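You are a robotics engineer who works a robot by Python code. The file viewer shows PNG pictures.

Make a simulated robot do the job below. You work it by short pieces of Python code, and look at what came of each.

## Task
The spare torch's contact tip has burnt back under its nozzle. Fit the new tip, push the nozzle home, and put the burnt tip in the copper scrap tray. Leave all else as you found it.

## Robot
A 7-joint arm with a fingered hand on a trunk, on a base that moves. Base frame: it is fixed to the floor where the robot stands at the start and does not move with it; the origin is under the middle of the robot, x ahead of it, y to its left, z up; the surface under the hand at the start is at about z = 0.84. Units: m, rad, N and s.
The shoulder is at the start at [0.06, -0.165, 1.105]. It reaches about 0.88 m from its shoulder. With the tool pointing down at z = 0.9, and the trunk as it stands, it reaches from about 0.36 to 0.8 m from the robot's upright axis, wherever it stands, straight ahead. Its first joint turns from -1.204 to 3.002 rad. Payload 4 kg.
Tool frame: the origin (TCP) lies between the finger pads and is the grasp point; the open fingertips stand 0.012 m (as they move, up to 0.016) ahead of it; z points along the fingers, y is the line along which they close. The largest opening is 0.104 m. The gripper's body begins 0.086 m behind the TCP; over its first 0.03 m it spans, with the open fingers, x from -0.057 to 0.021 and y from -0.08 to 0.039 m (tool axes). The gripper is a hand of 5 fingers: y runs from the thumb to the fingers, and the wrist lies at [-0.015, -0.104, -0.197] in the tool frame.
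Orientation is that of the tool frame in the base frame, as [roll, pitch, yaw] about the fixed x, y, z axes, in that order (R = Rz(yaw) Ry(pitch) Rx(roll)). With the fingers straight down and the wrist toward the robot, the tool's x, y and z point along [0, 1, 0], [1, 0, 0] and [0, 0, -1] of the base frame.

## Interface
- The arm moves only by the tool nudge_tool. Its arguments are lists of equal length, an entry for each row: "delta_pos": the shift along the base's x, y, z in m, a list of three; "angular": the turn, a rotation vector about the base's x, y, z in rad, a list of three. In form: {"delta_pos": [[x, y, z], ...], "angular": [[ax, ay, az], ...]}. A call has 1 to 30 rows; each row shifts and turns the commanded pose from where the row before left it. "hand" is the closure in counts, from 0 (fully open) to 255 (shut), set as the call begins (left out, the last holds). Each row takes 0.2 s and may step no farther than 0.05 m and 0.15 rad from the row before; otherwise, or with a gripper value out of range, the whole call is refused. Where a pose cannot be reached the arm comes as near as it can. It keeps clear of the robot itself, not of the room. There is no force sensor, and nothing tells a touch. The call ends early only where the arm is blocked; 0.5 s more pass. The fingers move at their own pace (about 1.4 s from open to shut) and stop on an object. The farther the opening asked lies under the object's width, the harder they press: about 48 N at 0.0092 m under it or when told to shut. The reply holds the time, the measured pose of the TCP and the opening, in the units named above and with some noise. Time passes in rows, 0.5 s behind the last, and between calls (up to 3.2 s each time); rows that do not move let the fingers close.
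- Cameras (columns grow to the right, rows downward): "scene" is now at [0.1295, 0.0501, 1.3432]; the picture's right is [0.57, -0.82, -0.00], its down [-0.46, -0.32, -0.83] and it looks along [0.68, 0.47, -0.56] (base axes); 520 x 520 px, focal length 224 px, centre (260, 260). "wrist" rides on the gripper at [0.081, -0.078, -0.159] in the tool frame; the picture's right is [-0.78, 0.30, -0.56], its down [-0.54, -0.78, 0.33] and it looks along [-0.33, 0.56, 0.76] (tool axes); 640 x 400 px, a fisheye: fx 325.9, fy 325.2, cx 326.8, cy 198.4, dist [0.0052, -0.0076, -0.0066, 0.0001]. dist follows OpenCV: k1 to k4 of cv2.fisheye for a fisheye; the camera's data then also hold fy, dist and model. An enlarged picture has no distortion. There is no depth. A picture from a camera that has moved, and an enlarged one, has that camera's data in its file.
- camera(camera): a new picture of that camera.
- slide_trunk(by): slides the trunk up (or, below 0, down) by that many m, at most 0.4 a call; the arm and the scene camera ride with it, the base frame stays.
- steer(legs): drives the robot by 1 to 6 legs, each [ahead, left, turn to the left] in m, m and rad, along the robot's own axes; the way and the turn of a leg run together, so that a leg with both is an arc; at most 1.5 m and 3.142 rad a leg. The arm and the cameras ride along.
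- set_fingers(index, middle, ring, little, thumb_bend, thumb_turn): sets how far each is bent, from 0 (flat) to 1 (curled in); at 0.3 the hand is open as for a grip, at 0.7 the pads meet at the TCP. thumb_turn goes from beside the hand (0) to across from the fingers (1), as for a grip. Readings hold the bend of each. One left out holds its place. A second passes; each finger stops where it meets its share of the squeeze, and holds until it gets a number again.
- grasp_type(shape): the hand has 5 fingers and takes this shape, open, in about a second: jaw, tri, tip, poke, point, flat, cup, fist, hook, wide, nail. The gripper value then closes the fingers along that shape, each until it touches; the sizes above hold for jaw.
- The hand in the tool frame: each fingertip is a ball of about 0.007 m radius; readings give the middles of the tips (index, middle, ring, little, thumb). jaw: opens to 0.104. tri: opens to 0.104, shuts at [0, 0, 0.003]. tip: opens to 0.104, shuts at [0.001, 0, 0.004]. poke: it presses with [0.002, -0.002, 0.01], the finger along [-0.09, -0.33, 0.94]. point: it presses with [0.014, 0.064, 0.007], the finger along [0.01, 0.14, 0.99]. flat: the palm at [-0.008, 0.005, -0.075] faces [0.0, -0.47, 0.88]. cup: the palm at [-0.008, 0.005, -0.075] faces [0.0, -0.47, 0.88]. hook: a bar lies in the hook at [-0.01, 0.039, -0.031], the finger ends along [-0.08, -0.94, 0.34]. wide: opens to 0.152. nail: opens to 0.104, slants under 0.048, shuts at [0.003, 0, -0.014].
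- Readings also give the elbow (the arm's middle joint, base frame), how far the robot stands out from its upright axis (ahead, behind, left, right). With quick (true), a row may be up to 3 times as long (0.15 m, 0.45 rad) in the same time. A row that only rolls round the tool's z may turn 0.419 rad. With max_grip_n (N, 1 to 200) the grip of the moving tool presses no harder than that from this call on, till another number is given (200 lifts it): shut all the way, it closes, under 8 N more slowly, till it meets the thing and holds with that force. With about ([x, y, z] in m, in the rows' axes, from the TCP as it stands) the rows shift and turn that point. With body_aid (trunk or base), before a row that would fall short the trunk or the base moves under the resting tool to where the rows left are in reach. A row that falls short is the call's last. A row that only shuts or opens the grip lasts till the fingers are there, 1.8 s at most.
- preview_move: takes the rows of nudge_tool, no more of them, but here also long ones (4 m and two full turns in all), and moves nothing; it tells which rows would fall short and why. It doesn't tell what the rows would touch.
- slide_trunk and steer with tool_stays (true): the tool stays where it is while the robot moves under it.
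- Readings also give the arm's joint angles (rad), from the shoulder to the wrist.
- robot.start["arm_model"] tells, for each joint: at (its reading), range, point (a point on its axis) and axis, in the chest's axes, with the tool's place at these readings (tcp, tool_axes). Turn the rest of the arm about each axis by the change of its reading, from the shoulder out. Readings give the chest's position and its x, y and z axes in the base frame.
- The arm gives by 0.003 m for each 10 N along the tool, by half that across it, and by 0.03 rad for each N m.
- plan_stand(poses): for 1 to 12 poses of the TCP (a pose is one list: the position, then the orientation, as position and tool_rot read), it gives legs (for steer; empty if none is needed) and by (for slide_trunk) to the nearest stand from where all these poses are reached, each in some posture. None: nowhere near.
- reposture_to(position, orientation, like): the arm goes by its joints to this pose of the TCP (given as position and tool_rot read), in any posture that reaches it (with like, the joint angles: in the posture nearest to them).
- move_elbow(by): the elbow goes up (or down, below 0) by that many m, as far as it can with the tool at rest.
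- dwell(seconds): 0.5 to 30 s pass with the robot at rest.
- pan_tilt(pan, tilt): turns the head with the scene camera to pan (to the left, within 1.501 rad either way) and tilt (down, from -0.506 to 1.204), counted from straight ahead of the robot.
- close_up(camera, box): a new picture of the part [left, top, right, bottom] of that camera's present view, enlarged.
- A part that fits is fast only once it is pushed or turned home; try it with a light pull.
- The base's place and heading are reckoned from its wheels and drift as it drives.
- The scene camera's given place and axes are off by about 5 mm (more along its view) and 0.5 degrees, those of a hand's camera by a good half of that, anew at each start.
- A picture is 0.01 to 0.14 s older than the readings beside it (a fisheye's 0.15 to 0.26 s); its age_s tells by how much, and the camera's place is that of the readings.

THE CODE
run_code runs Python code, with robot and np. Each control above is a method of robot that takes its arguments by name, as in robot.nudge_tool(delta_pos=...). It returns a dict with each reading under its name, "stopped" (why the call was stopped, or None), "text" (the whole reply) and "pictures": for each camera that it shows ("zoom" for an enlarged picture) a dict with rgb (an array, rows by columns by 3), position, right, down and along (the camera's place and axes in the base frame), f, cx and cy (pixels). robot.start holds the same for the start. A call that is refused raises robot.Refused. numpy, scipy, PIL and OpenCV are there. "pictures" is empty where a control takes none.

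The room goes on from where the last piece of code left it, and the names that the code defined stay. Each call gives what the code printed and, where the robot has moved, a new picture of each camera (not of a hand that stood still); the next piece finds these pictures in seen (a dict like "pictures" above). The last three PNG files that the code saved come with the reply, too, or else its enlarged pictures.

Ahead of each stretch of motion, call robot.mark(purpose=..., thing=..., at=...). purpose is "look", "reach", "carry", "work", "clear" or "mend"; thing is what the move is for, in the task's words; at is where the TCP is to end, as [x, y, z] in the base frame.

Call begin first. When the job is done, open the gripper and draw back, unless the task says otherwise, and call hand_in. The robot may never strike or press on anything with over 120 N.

Request:
begin()

```text
The code runs in /workdir/runs/start0.
time_s: 0.0
position: [0.6377, -0.0377, 1.0922]
tool_rot: [-3.14, -0.001, 1.569]
width: 0.1034
shape: jaw
bend: [0.3, 0.3, 0.3, 0.3, 0.3, 0.97]
fingertips: [[0.0057, 0.0575, 0.0031], [-0.0109, 0.0592, 0.0037], [-0.0285, 0.0591, 0.0004], [-0.0432, 0.0563, -0.0185], [0.0004, -0.059, 0.0021]]
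joint angles: [1.497, 0.325, -0.852, 1.464, 0.819, -1.843, 0.777]
elbow: [0.386, -0.2568, 1.0923]
trunk travel left (down, up): [-0.6, 0.31]
robot x, y, heading: [0.0, 0.0004, -0.0]
stands out: [0.713, 0.24, 0.24, 0.34]
chest position: [0.0038, -0.0018, 1.1065]
chest axes: [[1.0, 0.0, -0.0033], [0.0, 1.0, 0.0016], [0.0033, -0.0016, 1.0]]
head pan, tilt: [0.607, 0.593]
at 0 s; pictures: scene, wrist
```

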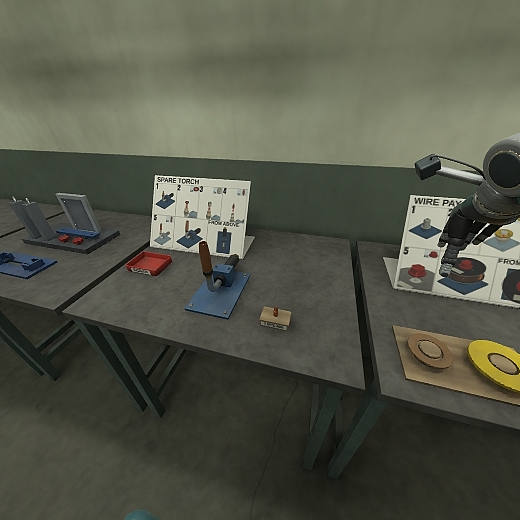

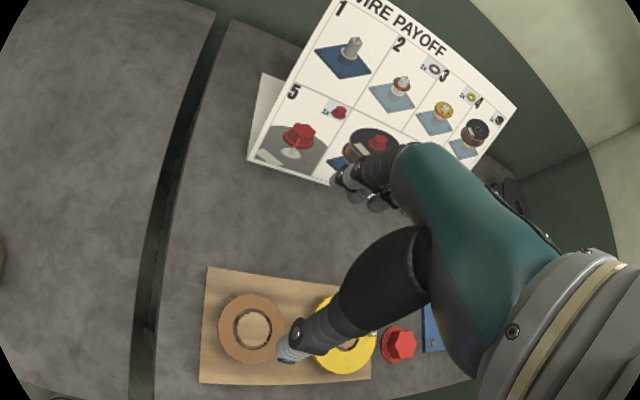

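```python
from PIL import Image
print(robot.start.keys())
print(robot.start['arm_model'])
def cu(cam, box, name):
    r = robot.close_up(camera=cam, box=box)
    p = r['pictures']['zoom']
    Image.fromarray(p['rgb']).save(name)
    return p
p1=cu('scene',[145,165,255,275],'a.png')
p2=cu('scene',[175,230,265,320],'b.png')
p3=cu('scene',[245,288,305,348],'c.png')
print({k:v for k,v in p1.items() if k!='rgb'}, p1['rgb'].shape)
```

```text
dict_keys(['stopped', 'text', 'time_s', 'position', 'tool_rot', 'width', 'shape', 'bend', 'fingertips', 'joint angles', 'elbow', 'trunk travel left (down, up)', 'robot x, y, heading', 'stands out', 'chest position', 'chest axes', 'head pan, tilt', 'pictures', 'arm_model'])
{'at': [1.49767, 0.32498, -0.85155, 1.46485, 0.81891, -1.84272, 0.77615], 'range': [[-1.15192, 2.96706], [-0.40143, 2.56563], [-2.56563, 2.56563], [0.03491, 2.51327], [-2.86234, 2.86234], [-2.00713, 2.00713], [-3.00197, 3.00197]], 'point': [[0.0564, -0.0932, 0.0002], [0.0564, -0.1632, 0.0004], [0.1528, -0.1958, -0.0063], [0.3835, -0.2575, -0.0092], [0.441, -0.1961, 0.0525], [0.5246, -0.049, 0.1893], [0.5579, -0.0491, 0.1456]], 'axis': [[0.0, -1.0, 0.0016], [-0.0698, -0.0016, -0.9976], [0.9453, -0.3194, -0.0657], [-0.1573, -0.623, 0.7662], [0.384, 0.6763, 0.6287], [0.5571, -0.7127, 0.4263], [0.6062, -0.0019, -0.7953]], 'slides': [False, False, False, False, False, False, False], 'tcp': [0.6301, -0.0344, -0.0074], 'tool_axes': [[0.0, 1.0, -0.0024], [1.0, 0.0, 0.0055], [0.0055, -0.0024, -1.0]]}
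{'position': array([0.1295, 0.0501, 1.3432]), 'right': array([ 0.5712, -0.8208, -0.0032]), 'down': array([-0.4612, -0.3178, -0.8284]), 'along': array([ 0.6789,  0.4747, -0.5601]), 'f': 1056.4, 'cx': 543.6, 'cy': 449.1, 'age_s': 0.017} (520, 520, 3)
at 0 s; pictures: a.png, b.png, c.png
```

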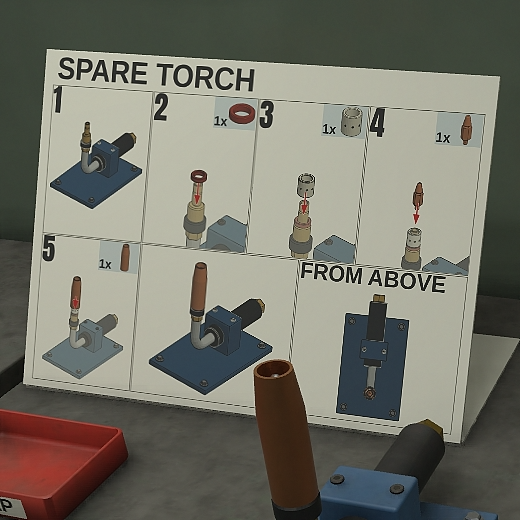

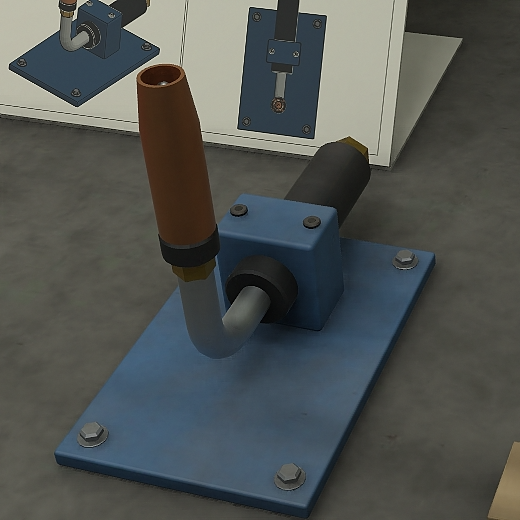

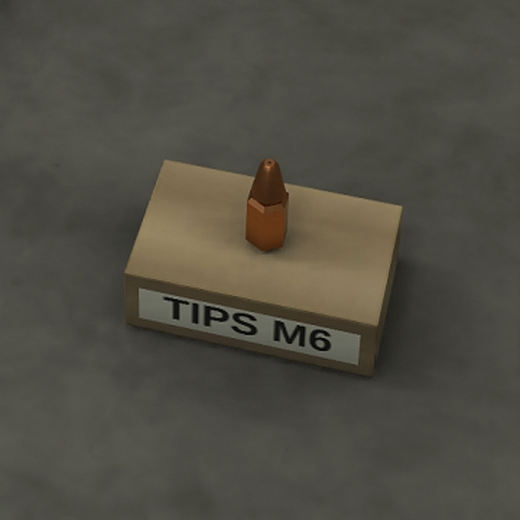

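```python
p1=cu('scene',[150,178,203,231],'a.png')
p2=cu('scene',[198,178,251,231],'b.png')
p3=cu('scene',[118,235,178,295],'c.png')
```

```text
at 0 s; pictures: a.png, b.png, c.png
```

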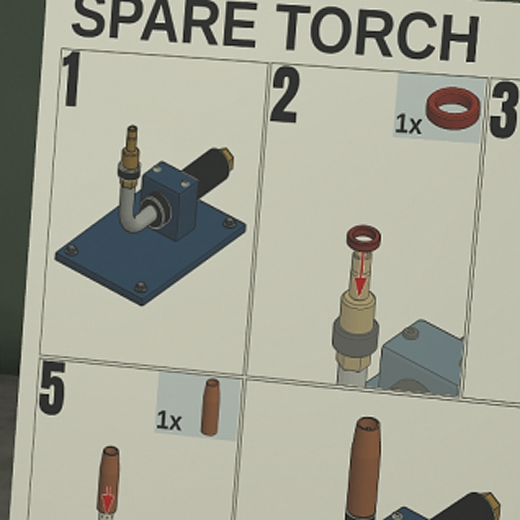

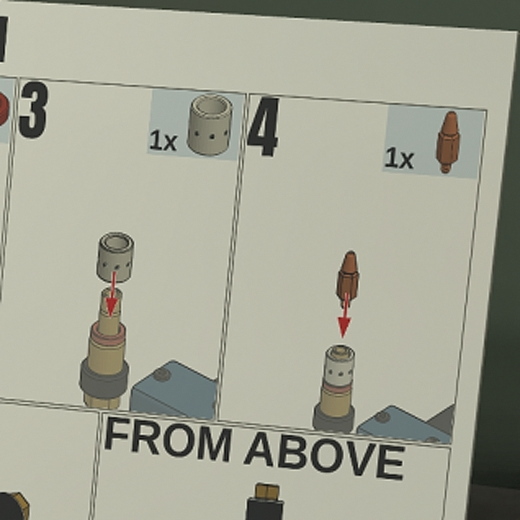

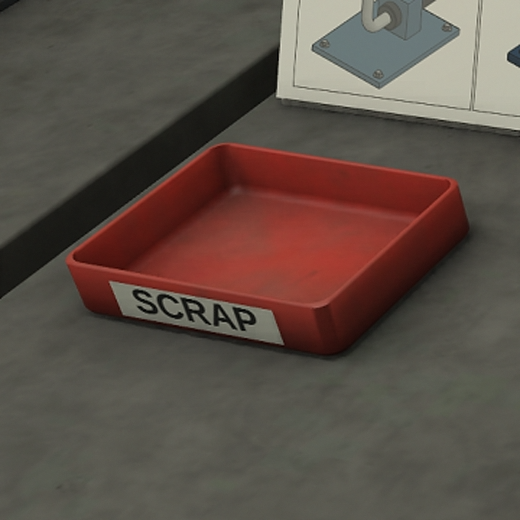

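```python
import cv2
from scipy.spatial.transform import Rotation as Rot
np.set_printoptions(precision=4, suppress=True)
def ray(p,u,v):
    if p.get('model') and 'fish' in str(p.get('model')):
        K=np.array([[p['f'],0,p['cx']],[0,p['fy'],p['cy']],[0,0,1.]])
        xy=cv2.fisheye.undistortPoints(np.array([[[u,v]]],float),K,np.array(p['dist'],float))[0,0]
    else:
        xy=[(u-p['cx'])/p['f'],(v-p['cy'])/p.get('fy',p['f'])]
    d=np.array(p['along'])+xy[0]*np.array(p['right'])+xy[1]*np.array(p['down'])
    return np.array(p['position']),d/np.linalg.norm(d)
def onz(p,u,v,z):
    o,d=ray(p,u,v); return o+d*(z-o[2])/d[2]
def proj(p,X):
    q=np.array(X)-p['position']
    c=np.array([q@p['right'],q@p['down'],q@p['along']])
    if p.get('model') and 'fish' in str(p.get('model')):
        r=np.hypot(c[0],c[1]); th=np.arctan2(r,c[2]); k=p['dist']
        td=th*(1+k[0]*th**2+k[1]*th**4+k[2]*th**6+k[3]*th**8)
        return np.array([p['cx']+p['f']*td*c[0]/r,p['cy']+p['fy']*td*c[1]/r])
    return np.array([p['cx']+p['f']*c[0]/c[2],p['cy']+p.get('fy',p['f'])*c[1]/c[2]])
def tri(rays):
    A=np.zeros((3,3));b=np.zeros(3)
    for o,d in rays:
        M=np.eye(3)-np.outer(d,d);A+=M;b+=M@o
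    X=np.linalg.solve(A,b)
    return X,[np.linalg.norm(np.cross(X-o,d)) for o,d in rays]
S0=robot.start['pictures']['scene']
W0=robot.start['pictures']['wrist']
print({k:v for k,v in W0.items() if k!='rgb'})
T0=cu('scene',[175,230,265,320],'b.png')
B0=cu('scene',[245,288,305,348],'c.png')
R0=p3
for n,(u,v) in dict(fl=(55,465),fr=(310,517),br=(436,265)).items(): print(n,onz(T0,u,v,0.84))
for n,(u,v) in dict(fl=(128,323),fr=(374,376)).items(): print('block',n,onz(B0,u,v,0.84))
for n,(u,v) in dict(fl=(90,312),fr=(335,356),br=(470,232)).items(): print('tray',n,onz(R0,u,v,0.84))
for z in [0.88,0.9,0.95,0.97,0.99,1.0,1.02]: print(z,onz(T0,161,75,z),onz(T0,195,272,z))
for z in [0.86,0.87,0.88,0.9]: print(z,onz(B0,266,242,z),onz(B0,269,161,z),onz(B0,125,272,z))
for u,v in [(67,313),(363,389),(357,238),(380,395)]: print('table',onz(S0,u,v,0.84))
for u,v in [(150,248),(243,259),(256,237)]: print('board',onz(S0,u,v,0.84))
```

```text
{'position': array([0.5588, 0.0443, 1.2533]), 'right': array([ 0.2954, -0.7767,  0.5563]), 'down': array([-0.7773, -0.534 , -0.3328]), 'along': array([ 0.5555, -0.334 , -0.7614]), 'f': 325.9, 'cx': 326.8, 'cy': 198.4, 'fy': 325.2, 'dist': array([ 0.0052, -0.0076, -0.0066,  0.0001]), 'model': 'fisheye', 'age_s': 0.191}
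fl [0.387  0.5088 0.84  ]
fr [0.4365 0.376  0.84  ]
br [0.6351 0.4463 0.84  ]
block fl [0.4705 0.2902 0.84  ]
block fr [0.4976 0.2146 0.84  ]
tray fl [0.3982 0.8419 0.84  ]
tray fr [0.4401 0.7269 0.84  ]
tray br [0.5308 0.7573 0.84  ]
0.88 [0.6597 0.7117 0.88  ] [0.5109 0.5252 0.88  ]
0.9 [0.6368 0.6831 0.9   ] [0.4944 0.5046 0.9   ]
0.95 [0.5796 0.6117 0.95  ] [0.4532 0.4534 0.95  ]
0.97 [0.5567 0.5831 0.97  ] [0.4368 0.4329 0.97  ]
0.99 [0.5338 0.5546 0.99  ] [0.4203 0.4123 0.99  ]
1.0 [0.5223 0.5403 1.    ] [0.4121 0.4021 1.    ]
1.02 [0.4994 0.5117 1.02  ] [0.3956 0.3816 1.02  ]
0.86 [0.5094 0.2626 0.86  ] [0.5407 0.2805 0.86  ] [0.4731 0.2931 0.86  ]
0.87 [0.5016 0.2582 0.87  ] [0.5322 0.2758 0.87  ] [0.466  0.2881 0.87  ]
0.88 [0.4937 0.2538 0.88  ] [0.5237 0.271  0.88  ] [0.4589 0.283  0.88  ]
0.9 [0.478 0.245 0.9  ] [0.5067 0.2615 0.9   ] [0.4447 0.273  0.9   ]
table [0.1804 0.7899 0.84  ]
table [0.4566 0.008  0.84  ]
table [1.1488 0.2071 0.84  ]
table [ 0.4644 -0.0247  0.84  ]
board [0.5431 0.9269 0.84  ]
board [0.7063 0.5374 0.84  ]
board [0.8885 0.6034 0.84  ]
at 0 s; pictures: b.png, c.png
```

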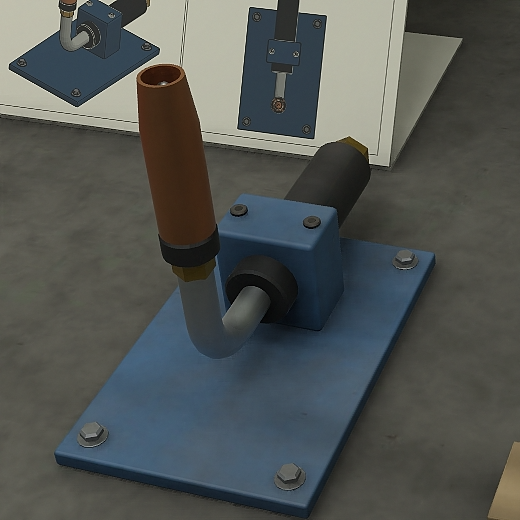

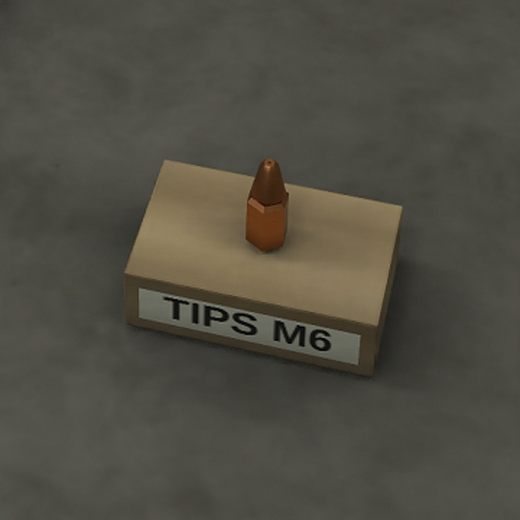

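```python
AM=robot.start['arm_model']
q0=np.array(AM['at']);PT=np.array(AM['point']);AX=np.array(AM['axis']);AX/=np.linalg.norm(AX,axis=1)[:,None];RG=np.array(AM['range'])
Rt0=np.array(AM['tool_axes']).T; pt0=np.array(AM['tcp'])
def rv(a):
    t=np.linalg.norm(a)
    if t<1e-12: return np.eye(3)
    k=a/t;K=np.array([[0,-k[2],k[1]],[k[2],0,-k[0]],[-k[1],k[0],0]])
    return np.eye(3)+np.sin(t)*K+(1-np.cos(t))*K@K
def fk(q):
    R=np.eye(3);t=np.zeros(3);ps=[];as_=[]
    for i in range(7):
        ps.append(R@PT[i]+t);as_.append(R@AX[i])
        Ri=rv(AX[i]*(q[i]-q0[i]));ti=PT[i]-Ri@PT[i]
        t=R@ti+t;R=R@Ri
    return R@pt0+t,R@Rt0,np.array(ps),np.array(as_)
def ik(p,R,q,it=60,m=0.05):
    q=q.copy()
    for k in range(it):
        pp,RR,ps,as_=fk(q)
        e=np.r_[p-pp,0.3*Rot.from_matrix(R@RR.T).as_rotvec()]
        if np.linalg.norm(e)<3e-4: return q,True
        J=np.vstack([np.cross(as_,pp-ps).T,0.3*as_.T])
        mid=RG.mean(1);half=(RG[:,1]-RG[:,0])/2
        x=(q-mid)/half
        w=np.clip(1-np.abs(x)**6,0.02,1)
        Jw=J*w
        Ji=w[:,None]*Jw.T@np.linalg.inv(Jw@Jw.T+1e-5*np.eye(6))
        dq=Ji@e+(np.eye(7)-Ji@J)@(-0.05*x**5)
        dq*=min(1,0.3/np.abs(dq).max())
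        q=np.clip(q+dq,RG[:,0]+m,RG[:,1]-m)
    return q,False
def Rdown(yaw): # yaw = direction of tool y (thumb->fingers) in base
    y=np.array([np.cos(yaw),np.sin(yaw),0]);z=np.array([0,0,-1.]);return np.c_[np.cross(y,z),y,z]
print(Rdown(0))
import time
t=time.time()
for z in [-0.1,-0.2,-0.3]:
  for x in [0.4,0.48,0.56]:
    s=''
    for y in [-0.25,-0.15,-0.05,0.05]:
        p=np.array([x,y,z]);q,ok=ik(p,Rdown(0.5),q0,150)
        if not ok: s+='   none      ';continue
        lim=[]
        for sg in (-1,1):
            qq=q.copy();a=0.5
            while abs(a)<5:
                qq2,ok=ik(p,Rdown(a+sg*0.15),qq,25)
                if not ok:break
                a+=sg*0.15;qq=qq2
            lim.append(a)
        s+=' [%.2f %.2f] '%tuple(lim)
    print(z,x,s)
print(time.time()-t)
```

```text
[[-0.  1.  0.]
 [ 1.  0.  0.]
 [ 0.  0. -1.]]
-0.1 0.4  [-2.05 3.65]  [0.05 3.95]  [-2.05 4.25]  [-2.05 4.25] 
-0.1 0.48  [-2.35 3.35]  [-2.20 3.65]  [-2.20 3.80]  [-2.05 3.80] 
-0.1 0.56  [-2.50 2.45]  [-2.50 2.75]  [-2.35 2.90]  [-1.90 2.75] 
-0.2 0.4  [0.05 3.95]  [0.50 4.25]  [0.35 4.40]  [-1.75 4.55] 
-0.2 0.48  [-2.05 3.65]  [-1.90 3.80]  [-1.90 4.10]  [-1.90 4.10] 
-0.2 0.56  [-2.50 3.20]  [-2.35 3.50]  [-2.20 3.50]  [-2.20 3.05] 
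-0.3 0.4  [-1.75 3.95]  [-1.30 4.25]  [-1.15 4.40]  [-1.15 4.55] 
-0.3 0.48  [-1.90 3.65]  [-1.75 3.95]  [-1.45 4.10]  [-1.75 4.10] 
-0.3 0.56  [-2.50 3.20]  [-2.20 3.50]  [-2.20 3.65]  [-2.20 3.20] 
7.1108856201171875
at 0 s; pictures: none, as the robot has not moved
```

```python
robot.mark(purpose='reach',thing='nozzle of the spare torch',at=[0.57,0.54,1.22])
r=robot.slide_trunk(by=0.13); print(r['text'])
S1=robot.camera(camera='scene')['pictures']['scene']
r=robot.steer(legs=[[0.018,0.37,0.34]]); print(r['text'])
r=robot.pan_tilt(pan=-0.2,tilt=0.85); print(r['text'])
```

```text
time_s: 2.1
position: [0.6374, -0.0381, 1.2219]
tool_rot: [-3.14, -0.001, 1.569]
width: 0.1034
shape: jaw
bend: [0.3, 0.3, 0.3, 0.3, 0.3, 0.97]
fingertips: [[0.0057, 0.0575, 0.0031], [-0.0109, 0.0592, 0.0037], [-0.0285, 0.0591, 0.0004], [-0.0432, 0.0563, -0.0185], [0.0004, -0.059, 0.0021]]
joint angles: [1.496, 0.326, -0.852, 1.466, 0.82, -1.843, 0.778]
elbow: [0.3857, -0.263, 1.2234]
trunk travel left (down, up): [-0.73, 0.18]
robot x, y, heading: [0.0, 0.0004, -0.0]
stands out: [0.714, 0.24, 0.24, 0.341]
chest position: [0.0039, -0.0015, 1.2353]
chest axes: [[1.0, 0.0, -0.0034], [0.0, 1.0, 0.0018], [0.0034, -0.0018, 1.0]]
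head pan, tilt: [0.607, 0.593]
time_s: 5.2
position: [0.5691, 0.5491, 1.2237]
tool_rot: [-3.139, -0.001, 1.907]
width: 0.1034
shape: jaw
bend: [0.3, 0.3, 0.3, 0.3, 0.3, 0.97]
fingertips: [[0.0057, 0.0575, 0.0031], [-0.0109, 0.0592, 0.0037], [-0.0285, 0.0591, 0.0004], [-0.0432, 0.0563, -0.0185], [0.0004, -0.059, 0.0021]]
joint angles: [1.499, 0.325, -0.852, 1.464, 0.82, -1.843, 0.777]
elbow: [0.4059, 0.2571, 1.2241]
trunk travel left (down, up): [-0.73, 0.18]
robot x, y, heading: [-0.0455, 0.3752, 0.342]
stands out: [0.714, 0.24, 0.24, 0.341]
chest position: [-0.0403, 0.3744, 1.235]
chest axes: [[0.9436, 0.331, -0.0033], [-0.331, 0.9436, 0.0017], [0.0036, -0.0005, 1.0]]
head pan, tilt: [0.607, 0.593]
time_s: 6.7
position: [0.569, 0.5493, 1.2238]
tool_rot: [-3.139, -0.001, 1.907]
width: 0.1034
shape: jaw
bend: [0.3, 0.3, 0.3, 0.3, 0.3, 0.97]
fingertips: [[0.0057, 0.0575, 0.0031], [-0.0109, 0.0592, 0.0037], [-0.0285, 0.0591, 0.0004], [-0.0432, 0.0563, -0.0185], [0.0004, -0.059, 0.0021]]
joint angles: [1.499, 0.325, -0.852, 1.464, 0.82, -1.843, 0.777]
elbow: [0.4059, 0.2571, 1.2241]
trunk travel left (down, up): [-0.73, 0.18]
robot x, y, heading: [-0.0456, 0.3753, 0.342]
stands out: [0.714, 0.24, 0.24, 0.341]
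chest position: [-0.0403, 0.3744, 1.235]
chest axes: [[0.9436, 0.331, -0.0033], [-0.331, 0.9436, 0.0017], [0.0037, -0.0005, 1.0]]
head pan, tilt: [-0.201, 0.848]
at 7 s; pictures: scene, wrist
```

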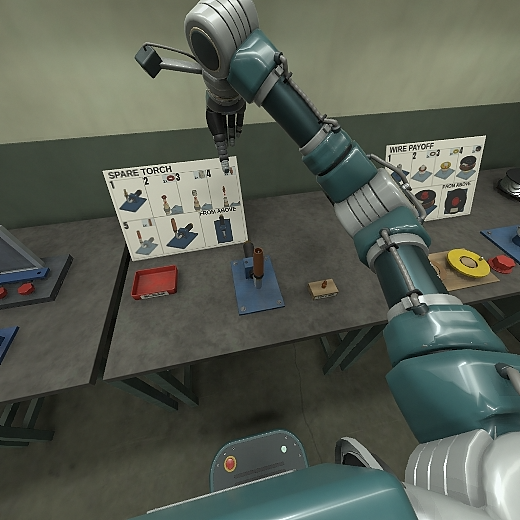

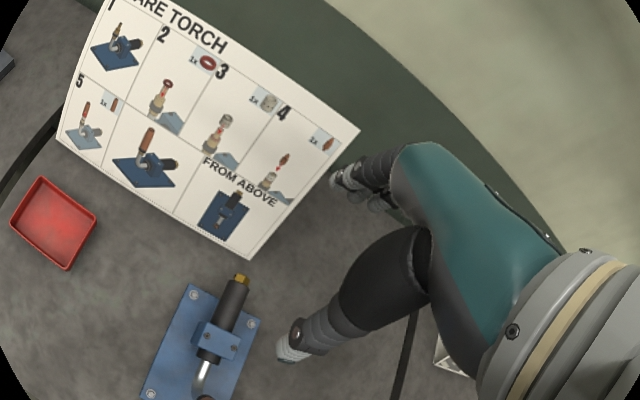

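```python
S2=seen['scene'];W2=seen['wrist']
T2=cu('scene',[218,236,298,316],'a.png')
B2=cu('scene',[298,264,348,314],'b.png')
D2=cu('wrist',[240,110,350,220],'c.png')
print({k:v for k,v in T2.items() if k!='rgb'})
```

```text
{'position': array([0.0874, 0.4017, 1.4507]), 'right': array([ 0.1358, -0.9907, -0.001 ]), 'down': array([-0.746 , -0.1016, -0.6581]), 'along': array([ 0.6519,  0.0901, -0.7529]), 'f': 1452.6, 'cx': 273.0, 'cy': 156.0, 'age_s': 0.014}
at 7 s; pictures: a.png, b.png, c.png
```

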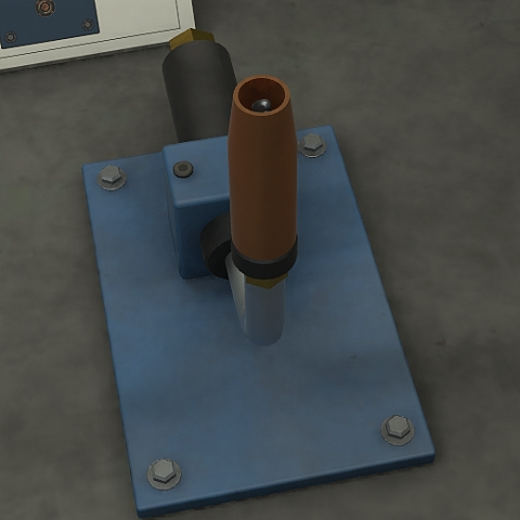

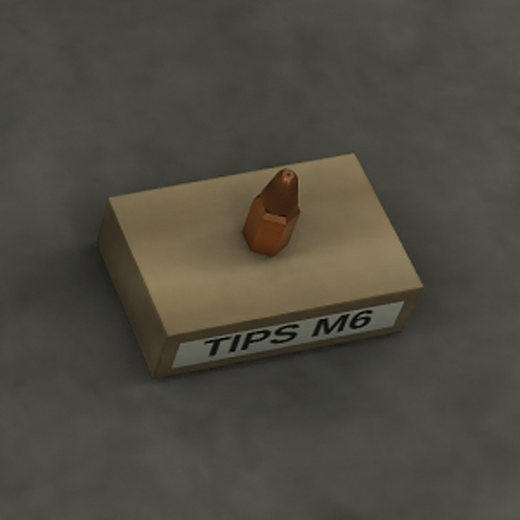

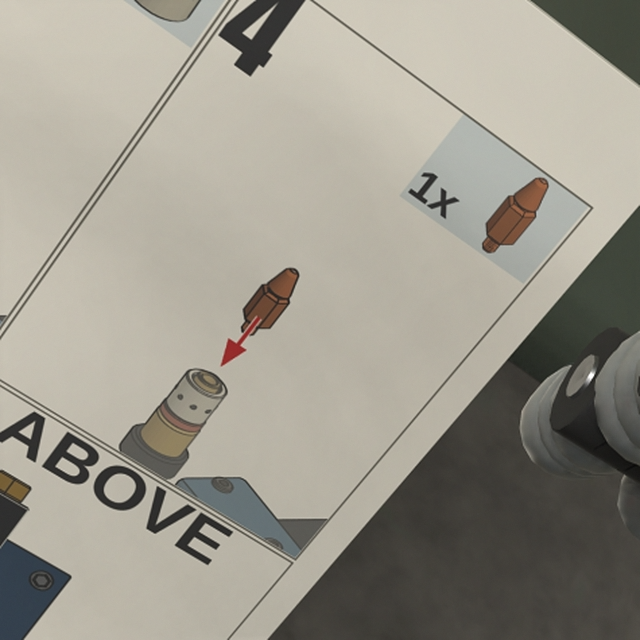

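```python
def tt(n,*a):
    X,e=tri([ray(p,u,v) for p,u,v in a]);print(n,X,np.round(e,4));return X
tt('noz top',(T0,161.5,75),(T2,261.5,95))
tt('bolt fl',(T0,92,430),(T2,164,469))
tt('bolt fr',(T0,289,473),(T2,398,425))
tt('bolt br',(T0,405,257),(T2,313,142))
tt('plate fl bottom',(T0,56,464),(T2,139,517))
tt('plate fr bottom',(T0,308,518),(T2,434,461))
tt('screw',(T0,239,208),(T2,183,168))
tt('tip top',(B0,269.5,162),(B2,287.5,175))
tt('blk fl top',(B0,125,272),(B2,165,337))
tt('blk fr top',(B0,378,324),(B2,424,287))
tt('blk br top',(B0,403,207),(B2,354,153))
tt('blk bl top',(B0,165,160),(B2,108,199))
tt('blk fl bot',(B0,128,323),(B2,154,378))
Z=cu('wrist',[130,260,270,400],'a.png')
R2=cu('scene',[125,252,185,312],'b.png')
N2=cu('scene',[238,243,278,293],'c.png')
```

```text
noz top [0.4561 0.457  1.0583] [0.0003 0.0003]
bolt fl [0.4053 0.4961 0.8582] [0.0006 0.0006]
bolt fr [0.4423 0.3923 0.8577] [0.0011 0.0011]
bolt br [0.6128 0.4523 0.8584] [0.0004 0.0004]
plate fl bottom [0.3865 0.505  0.8447] [0.001 0.001]
plate fr bottom [0.4338 0.3738 0.8442] [0.0008 0.0008]
screw [0.5347 0.5074 0.9185] [0. 0.]
tip top [0.5055 0.2602 0.9022] [0.0008 0.0008]
blk fl top [0.4688 0.2897 0.867 ] [0.0005 0.0005]
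blk fr top [0.4954 0.2138 0.8684] [0.0008 0.0008]
blk br top [0.543  0.2304 0.8675] [0.001 0.001]
blk bl top [0.5156 0.306  0.8675] [0.0006 0.0006]
blk fl bot [0.4691 0.2887 0.8434] [0.0007 0.0007]
at 7 s; pictures: a.png, b.png, c.png
```

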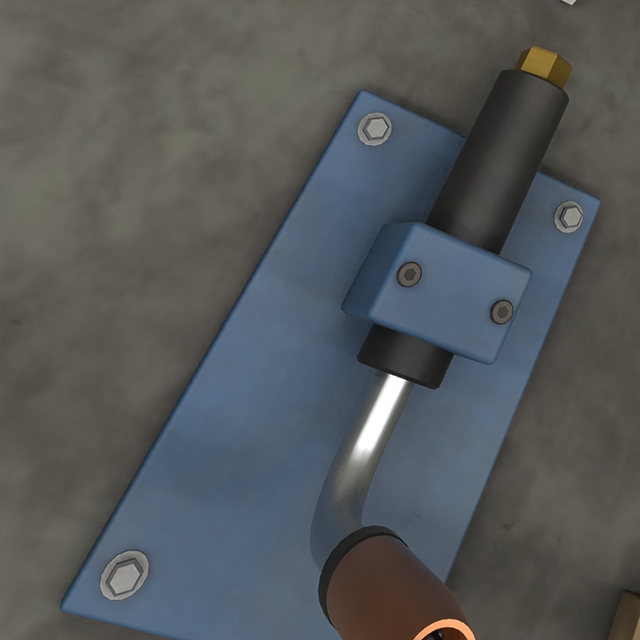

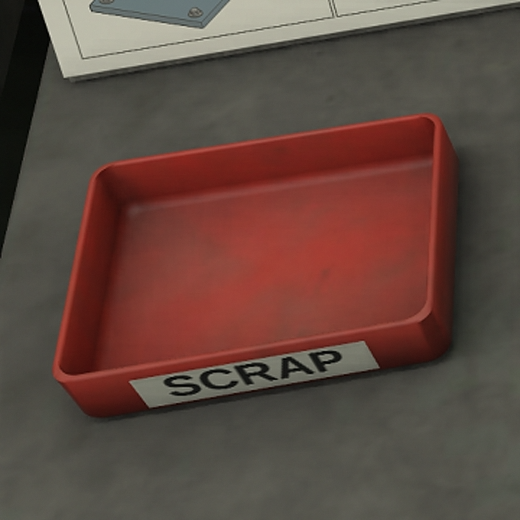

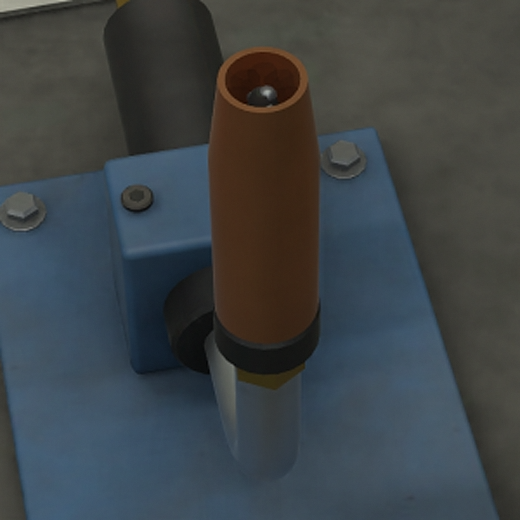

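```python
tt('bolt fl',(Z,124,577),(T2,164,469))
tt('bolt br',(Z,570,216),(T2,313,142))
tt('bolt bl',(Z,375,129),(T2,111,174))
tt('screw',(Z,409.5,274),(T2,183,168))
tt('noz',(Z,443,645),(T2,261.5,95))
from PIL import ImageDraw
def circ(p,c,r,R=np.eye(3),n=48):
    return [tuple(proj(p,np.array(c)+R@np.array([r*np.cos(a),r*np.sin(a),0]))) for a in np.linspace(0,2*np.pi,n)]
def overlay(p,items,name,scale=2):
    im=Image.fromarray(p['rgb']);im=im.resize((im.width*scale,im.height*scale),Image.BICUBIC);d=ImageDraw.Draw(im)
    for it in items:
        pts=[((x+0.0)*scale,(y+0.0)*scale) for x,y in it]
        if len(pts)==1:
            x,y=pts[0];d.line([(x-5,y),(x+5,y)],fill=(0,255,0));d.line([(x,y-5),(x,y+5)],fill=(0,255,0))
        else: d.line(pts,fill=(0,255,0))
    im.save(name)
ax=np.array([0.4561,0.457])
for p,nm in ((T0,'a.png'),(T2,'b.png')):
    overlay(p,[circ(p,[*ax,z],r) for z,r in [(1.0583,0.0097),(1.035,0.0128),(0.968,0.0128),(0.958,0.0135)]],nm)
```

```text
bolt fl [0.4031 0.4954 0.8634] [0.0002 0.0002]
bolt br [0.6049 0.4532 0.866 ] [0.002 0.002]
bolt bl [0.5673 0.5547 0.8684] [0.0006 0.0006]
screw [0.5291 0.5066 0.9248] [0.0006 0.0006]
noz [0.4583 0.4577 1.0559] [0.0005 0.0005]
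at 7 s; pictures: a.png, b.png
```

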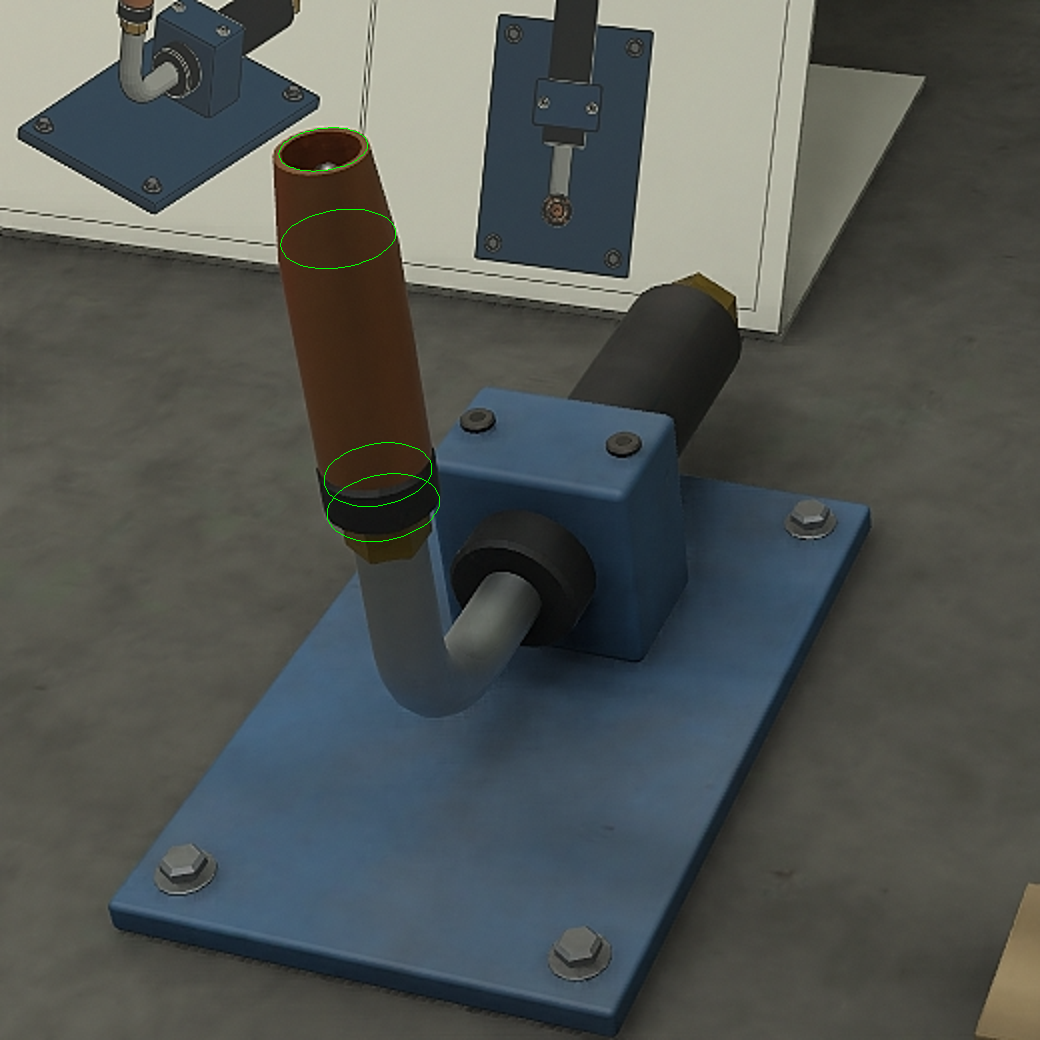

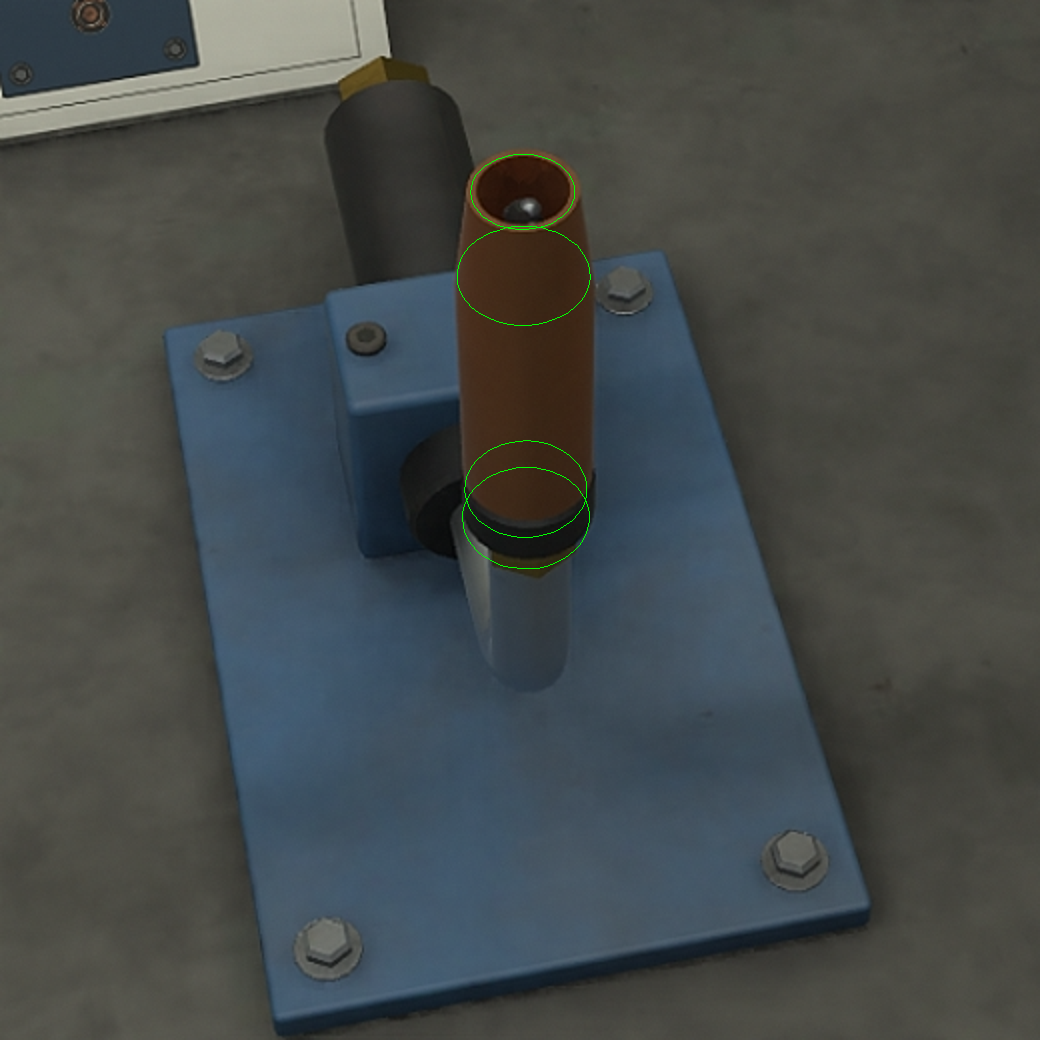

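```python
def Rof(r): return Rot.from_euler('xyz',r['tool_rot']).as_matrix()
last=r
cmd={'p':np.array(r['position']),'R':Rof(r)}
def rows(way,vmax=0.035,wmax=0.13,p=None,R=None,ease=True):
    """way: list of (p,R); rows along the polyline"""
    p=cmd['p'].copy() if p is None else p;R=cmd['R'].copy() if R is None else R
    dp=[];da=[]
    for w in way:
        P,Q=np.array(w[0],float),w[1]
        v=w[2] if len(w)>2 else vmax
        a=Rot.from_matrix(Q@R.T).as_rotvec()
        n=max(1,int(np.ceil(max(np.linalg.norm(P-p)/v,np.linalg.norm(a)/wmax)-1e-9)))
        for i in range(n): dp.append(((P-p)/n).tolist());da.append((a/n).tolist())
        p,R=P,Q
    return dp,da,p,R
def show(r):
    global last
    last=r
    R=Rof(r)
    print('t',r['time_s'],'stop',r['stopped'],'pos',np.array(r['position']),'err',np.array(r['position'])-cmd['p'],'yaw %.3f'%np.arctan2(R[1,1],R[0,1]),'rerr',Rot.from_matrix(R@cmd['R'].T).as_rotvec(),'w',r['width'])
    print('  q',r['joint angles'],'elbow',r['elbow'],'bend',r['bend'])
def go(way,pad=0,**kw):
    rk={k:kw.pop(k) for k in ('vmax','wmax') if k in kw}
    dp,da,p,R=rows(way,**rk)
    dp+=[[0,0,0]]*pad;da+=[[0,0,0]]*pad
    r=robot.nudge_tool(delta_pos=dp,angular=da,**kw)
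    cmd['p'],cmd['R']=p,R
    show(r);return r
def prev(way,**rk):
    dp,da,p,R=rows(way,**rk)
    print(len(dp),robot.preview_move(delta_pos=dp,angular=da)['text'])
FW=np.array([np.cos(.34),np.sin(.34),0]);LF=np.array([-np.sin(.34),np.cos(.34),0]);UP=np.array([0,0,1.])
A=np.array([0.4565,0.457,0])
prev([(A+UP*1.11,Rdown(1.6)),(A+UP*1.015,Rdown(1.6)),(A+UP*1.12,Rdown(1.6))])
for a,b in [(1.6,3.4),(1.6,-0.4)]:
    dp,da,p,R=rows([(A+UP*1.03,Rdown(a))],vmax=1,wmax=3)
    n=12
    print(robot.preview_move(delta_pos=dp+[[0,0,0]]*n,angular=da+[[0,0,(b-a)/n]]*n)['text'])
```

```text
16 every row is in reach
fingertips at the last pose, as now bent (base frame): [[0.448, 0.516, 1.117], [0.465, 0.518, 1.116], [0.482, 0.518, 1.12], [0.497, 0.517, 1.139], [0.457, 0.4, 1.118]]
every row is in reach
fingertips at the last pose, as now bent (base frame): [[0.401, 0.438, 1.027], [0.395, 0.454, 1.026], [0.391, 0.47, 1.03], [0.389, 0.485, 1.049], [0.512, 0.473, 1.028]]
every row is in reach
fingertips at the last pose, as now bent (base frame): [[0.511, 0.441, 1.027], [0.505, 0.425, 1.026], [0.499, 0.41, 1.03], [0.491, 0.396, 1.049], [0.401, 0.481, 1.028]]
at 7 s; pictures: scene, wrist
```

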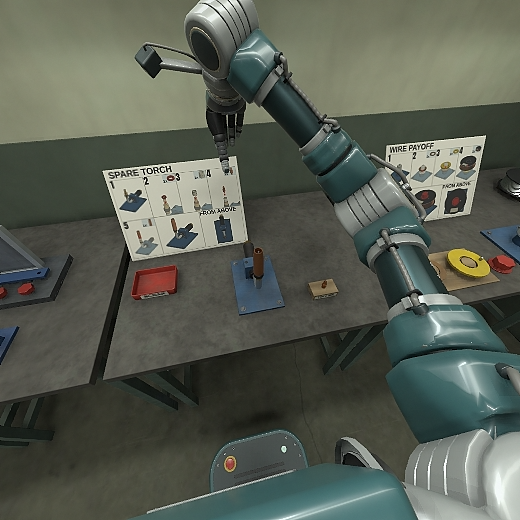

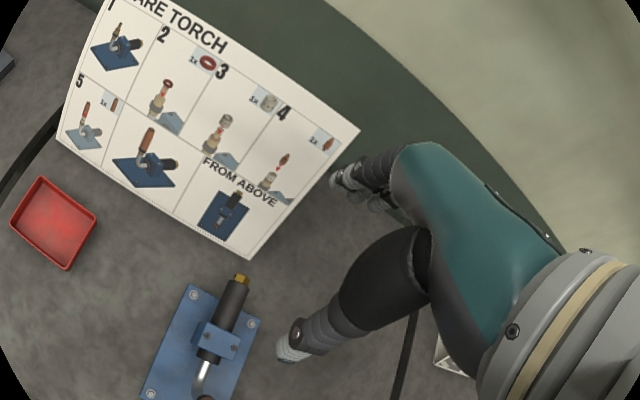

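```python
robot.mark(purpose='reach',thing='nozzle',at=[0.4565,0.457,1.015])
r=robot.grasp_type(shape='tri');print(r['fingertips'],r['bend'])
r=go([(A+UP*1.085,Rdown(1.6))],hand=110)
print(r['fingertips'])
W3=r['pictures']['wrist']
uv=proj(W3,A+UP*1.05);print(uv)
def zoomat(cam,X,half,name,base=None):
    base=base or robot.camera(camera=cam)['pictures'][cam]
    u,v=proj(base,X);H,Wd=base['rgb'].shape[:2]
    u=min(max(u,half),Wd-half);v=min(max(v,half),H-half)
    return cu(cam,[int(round(u-half)),int(round(v-half)),int(round(u+half)),int(round(v+half))],name)
Z3=zoomat('wrist',A+UP*1.05,80,'a.png')
Y3=zoomat('scene',A+UP*1.06,40,'b.png')
```

```text
[[0.0087, 0.0572, 0.0037], [-0.0092, 0.0587, 0.004], [-0.0249, -0.0069, -0.0504], [-0.0378, -0.0083, -0.0568], [0.0004, -0.059, 0.0021]] [0.31, 0.3, 0.92, 0.92, 0.3, 0.97]
t 10.7 stop None pos [0.4547 0.459  1.083 ] err [-0.0018  0.002  -0.002 ] yaw 1.602 rerr [0.0035 0.0041 0.0024] w 0.0579
  q [0.993, 0.709, -0.625, 1.878, 1.496, -1.576, -0.326] elbow [0.3533, 0.1125, 1.1042] bend [0.47, 0.48, 0.95, 0.96, 0.49, 1.0]
[[0.0094, 0.0371, 0.004], [-0.0088, 0.036, 0.0041], [-0.0248, -0.0076, -0.0548], [-0.037, -0.0076, -0.0621], [-0.0004, -0.0366, 0.0029]]
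Traceback (most recent call last):
  File "code10", line 5, in <module>
    W3=r['pictures']['wrist']
       ~~~~~~~~~~~~~^^^^^^^^^
KeyError: 'wrist'
at 11 s; pictures: scene, wrist
```

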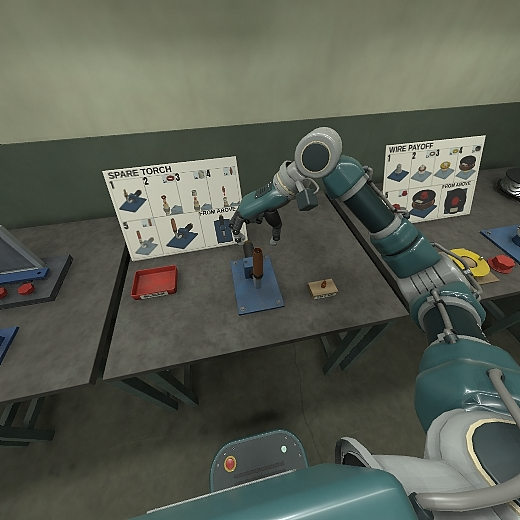

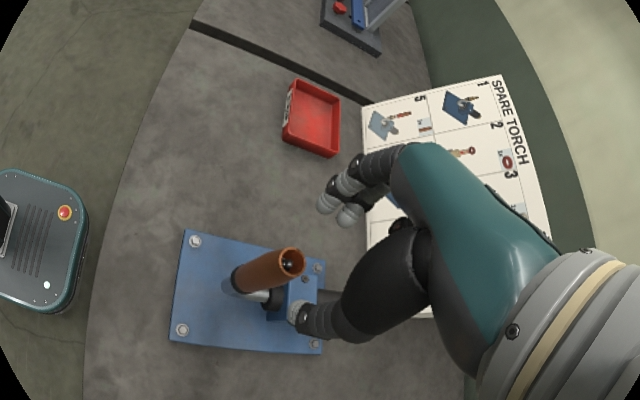

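```python
def zoomat(cam,X,half,name,base=None):
    base=base or robot.camera(camera=cam)['pictures'][cam]
    u,v=proj(base,X);H,Wd=base['rgb'].shape[:2]
    u=min(max(u,half),Wd-half);v=min(max(v,half),H-half)
    return cu(cam,[int(round(u-half)),int(round(v-half)),int(round(u+half)),int(round(v+half))],name)
rr=robot.camera(camera='wrist');print(rr['text'])
W3=rr['pictures']['wrist']
Z3=zoomat('wrist',A+UP*1.04,70,'a.png')
Y3=zoomat('scene',A+UP*1.06,40,'b.png')
Z3b=cu('wrist',[160,205,335,380],'c.png')
print(proj(Z3,A+UP*1.058))
```

```text
taken
[388.2186 273.0795]
at 11 s; pictures: a.png, b.png, c.png
```

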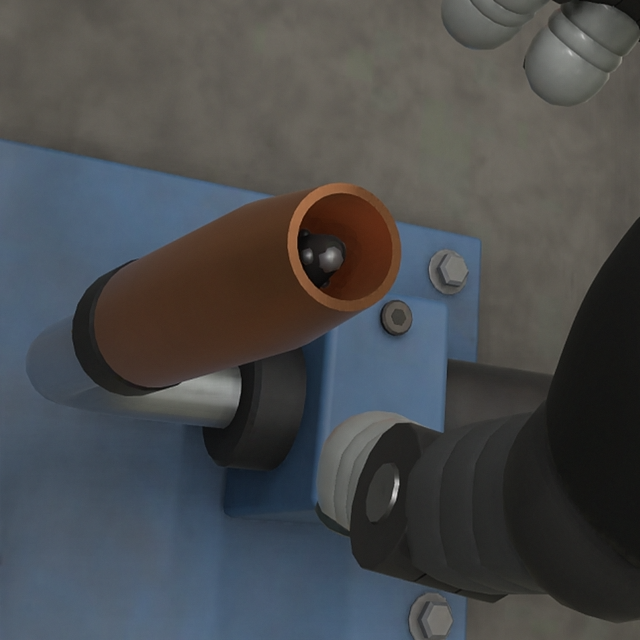

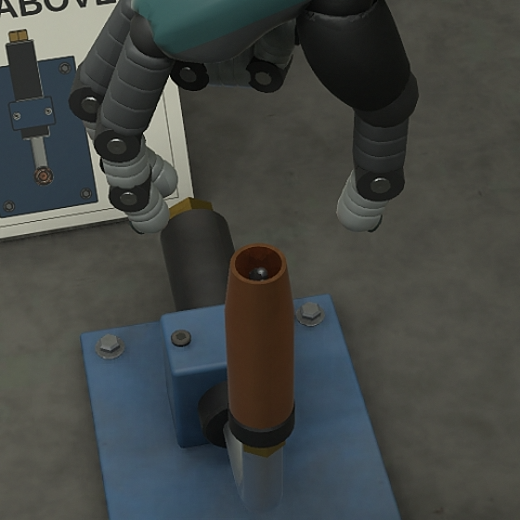

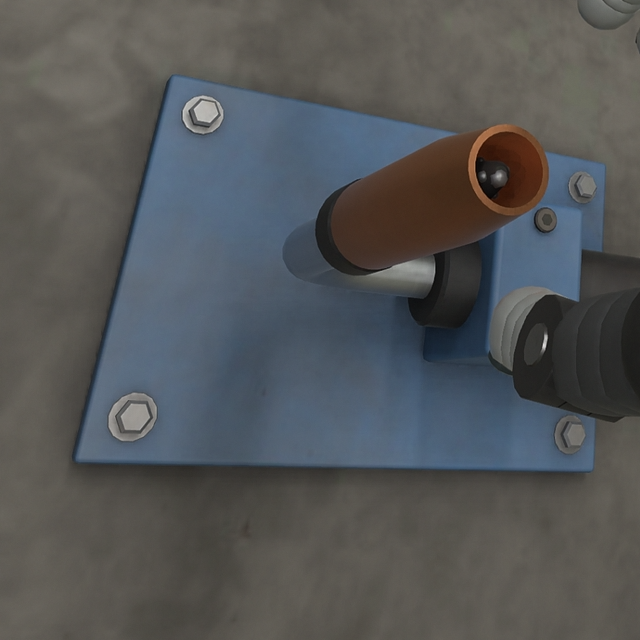

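```python
def tips_base(r):
    return np.array(r['position'])+np.array(r['fingertips'])@Rof(r).T
def ball(p,c,rad=0.007):
    d=np.array(c)-p['position'];d/=np.linalg.norm(d)
    a=np.cross(d,[0.3,0.5,0.8]);a/=np.linalg.norm(a);b=np.cross(d,a)
    return circ(p,c,rad,np.c_[a,b,d])
r3=last
tb=tips_base(r3)
Z3c=cu('wrist',[260,170,420,330],'a.png')
overlay(Z3c,[ball(Z3c,tb[i]) for i in (0,1,4)]+[[tuple(proj(Z3c,r3['position']))]],'a.png')
Y3c=cu('scene',[232,215,286,269],'b.png')
overlay(Y3c,[ball(Y3c,tb[i]) for i in (0,1,2,3,4)]+[[tuple(proj(Y3c,r3['position']))]],'b.png')
print({k:v for k,v in Z3c.items() if k!='rgb'})
print(Rof(r3).T@(W3['position']-np.array(r3['position'])), Rof(r3).T@np.c_[W3['right'],W3['down'],W3['along']])
print(rr.keys())
```

```text
{'position': array([0.3766, 0.3779, 1.2417]), 'right': array([0.7699, 0.316 , 0.5543]), 'down': array([ 0.5549, -0.7605, -0.3371]), 'along': array([ 0.3151,  0.5672, -0.7609]), 'f': 1202.8, 'cx': 264.8, 'cy': 108.6, 'age_s': 0.175}
[ 0.0813 -0.078  -0.1587] [[-0.7773 -0.5319 -0.3359]
 [ 0.2935 -0.7788  0.5542]
 [-0.5564  0.3322  0.7616]]
dict_keys(['stopped', 'text', 'taken', 'pictures'])
at 11 s; pictures: a.png, b.png
```

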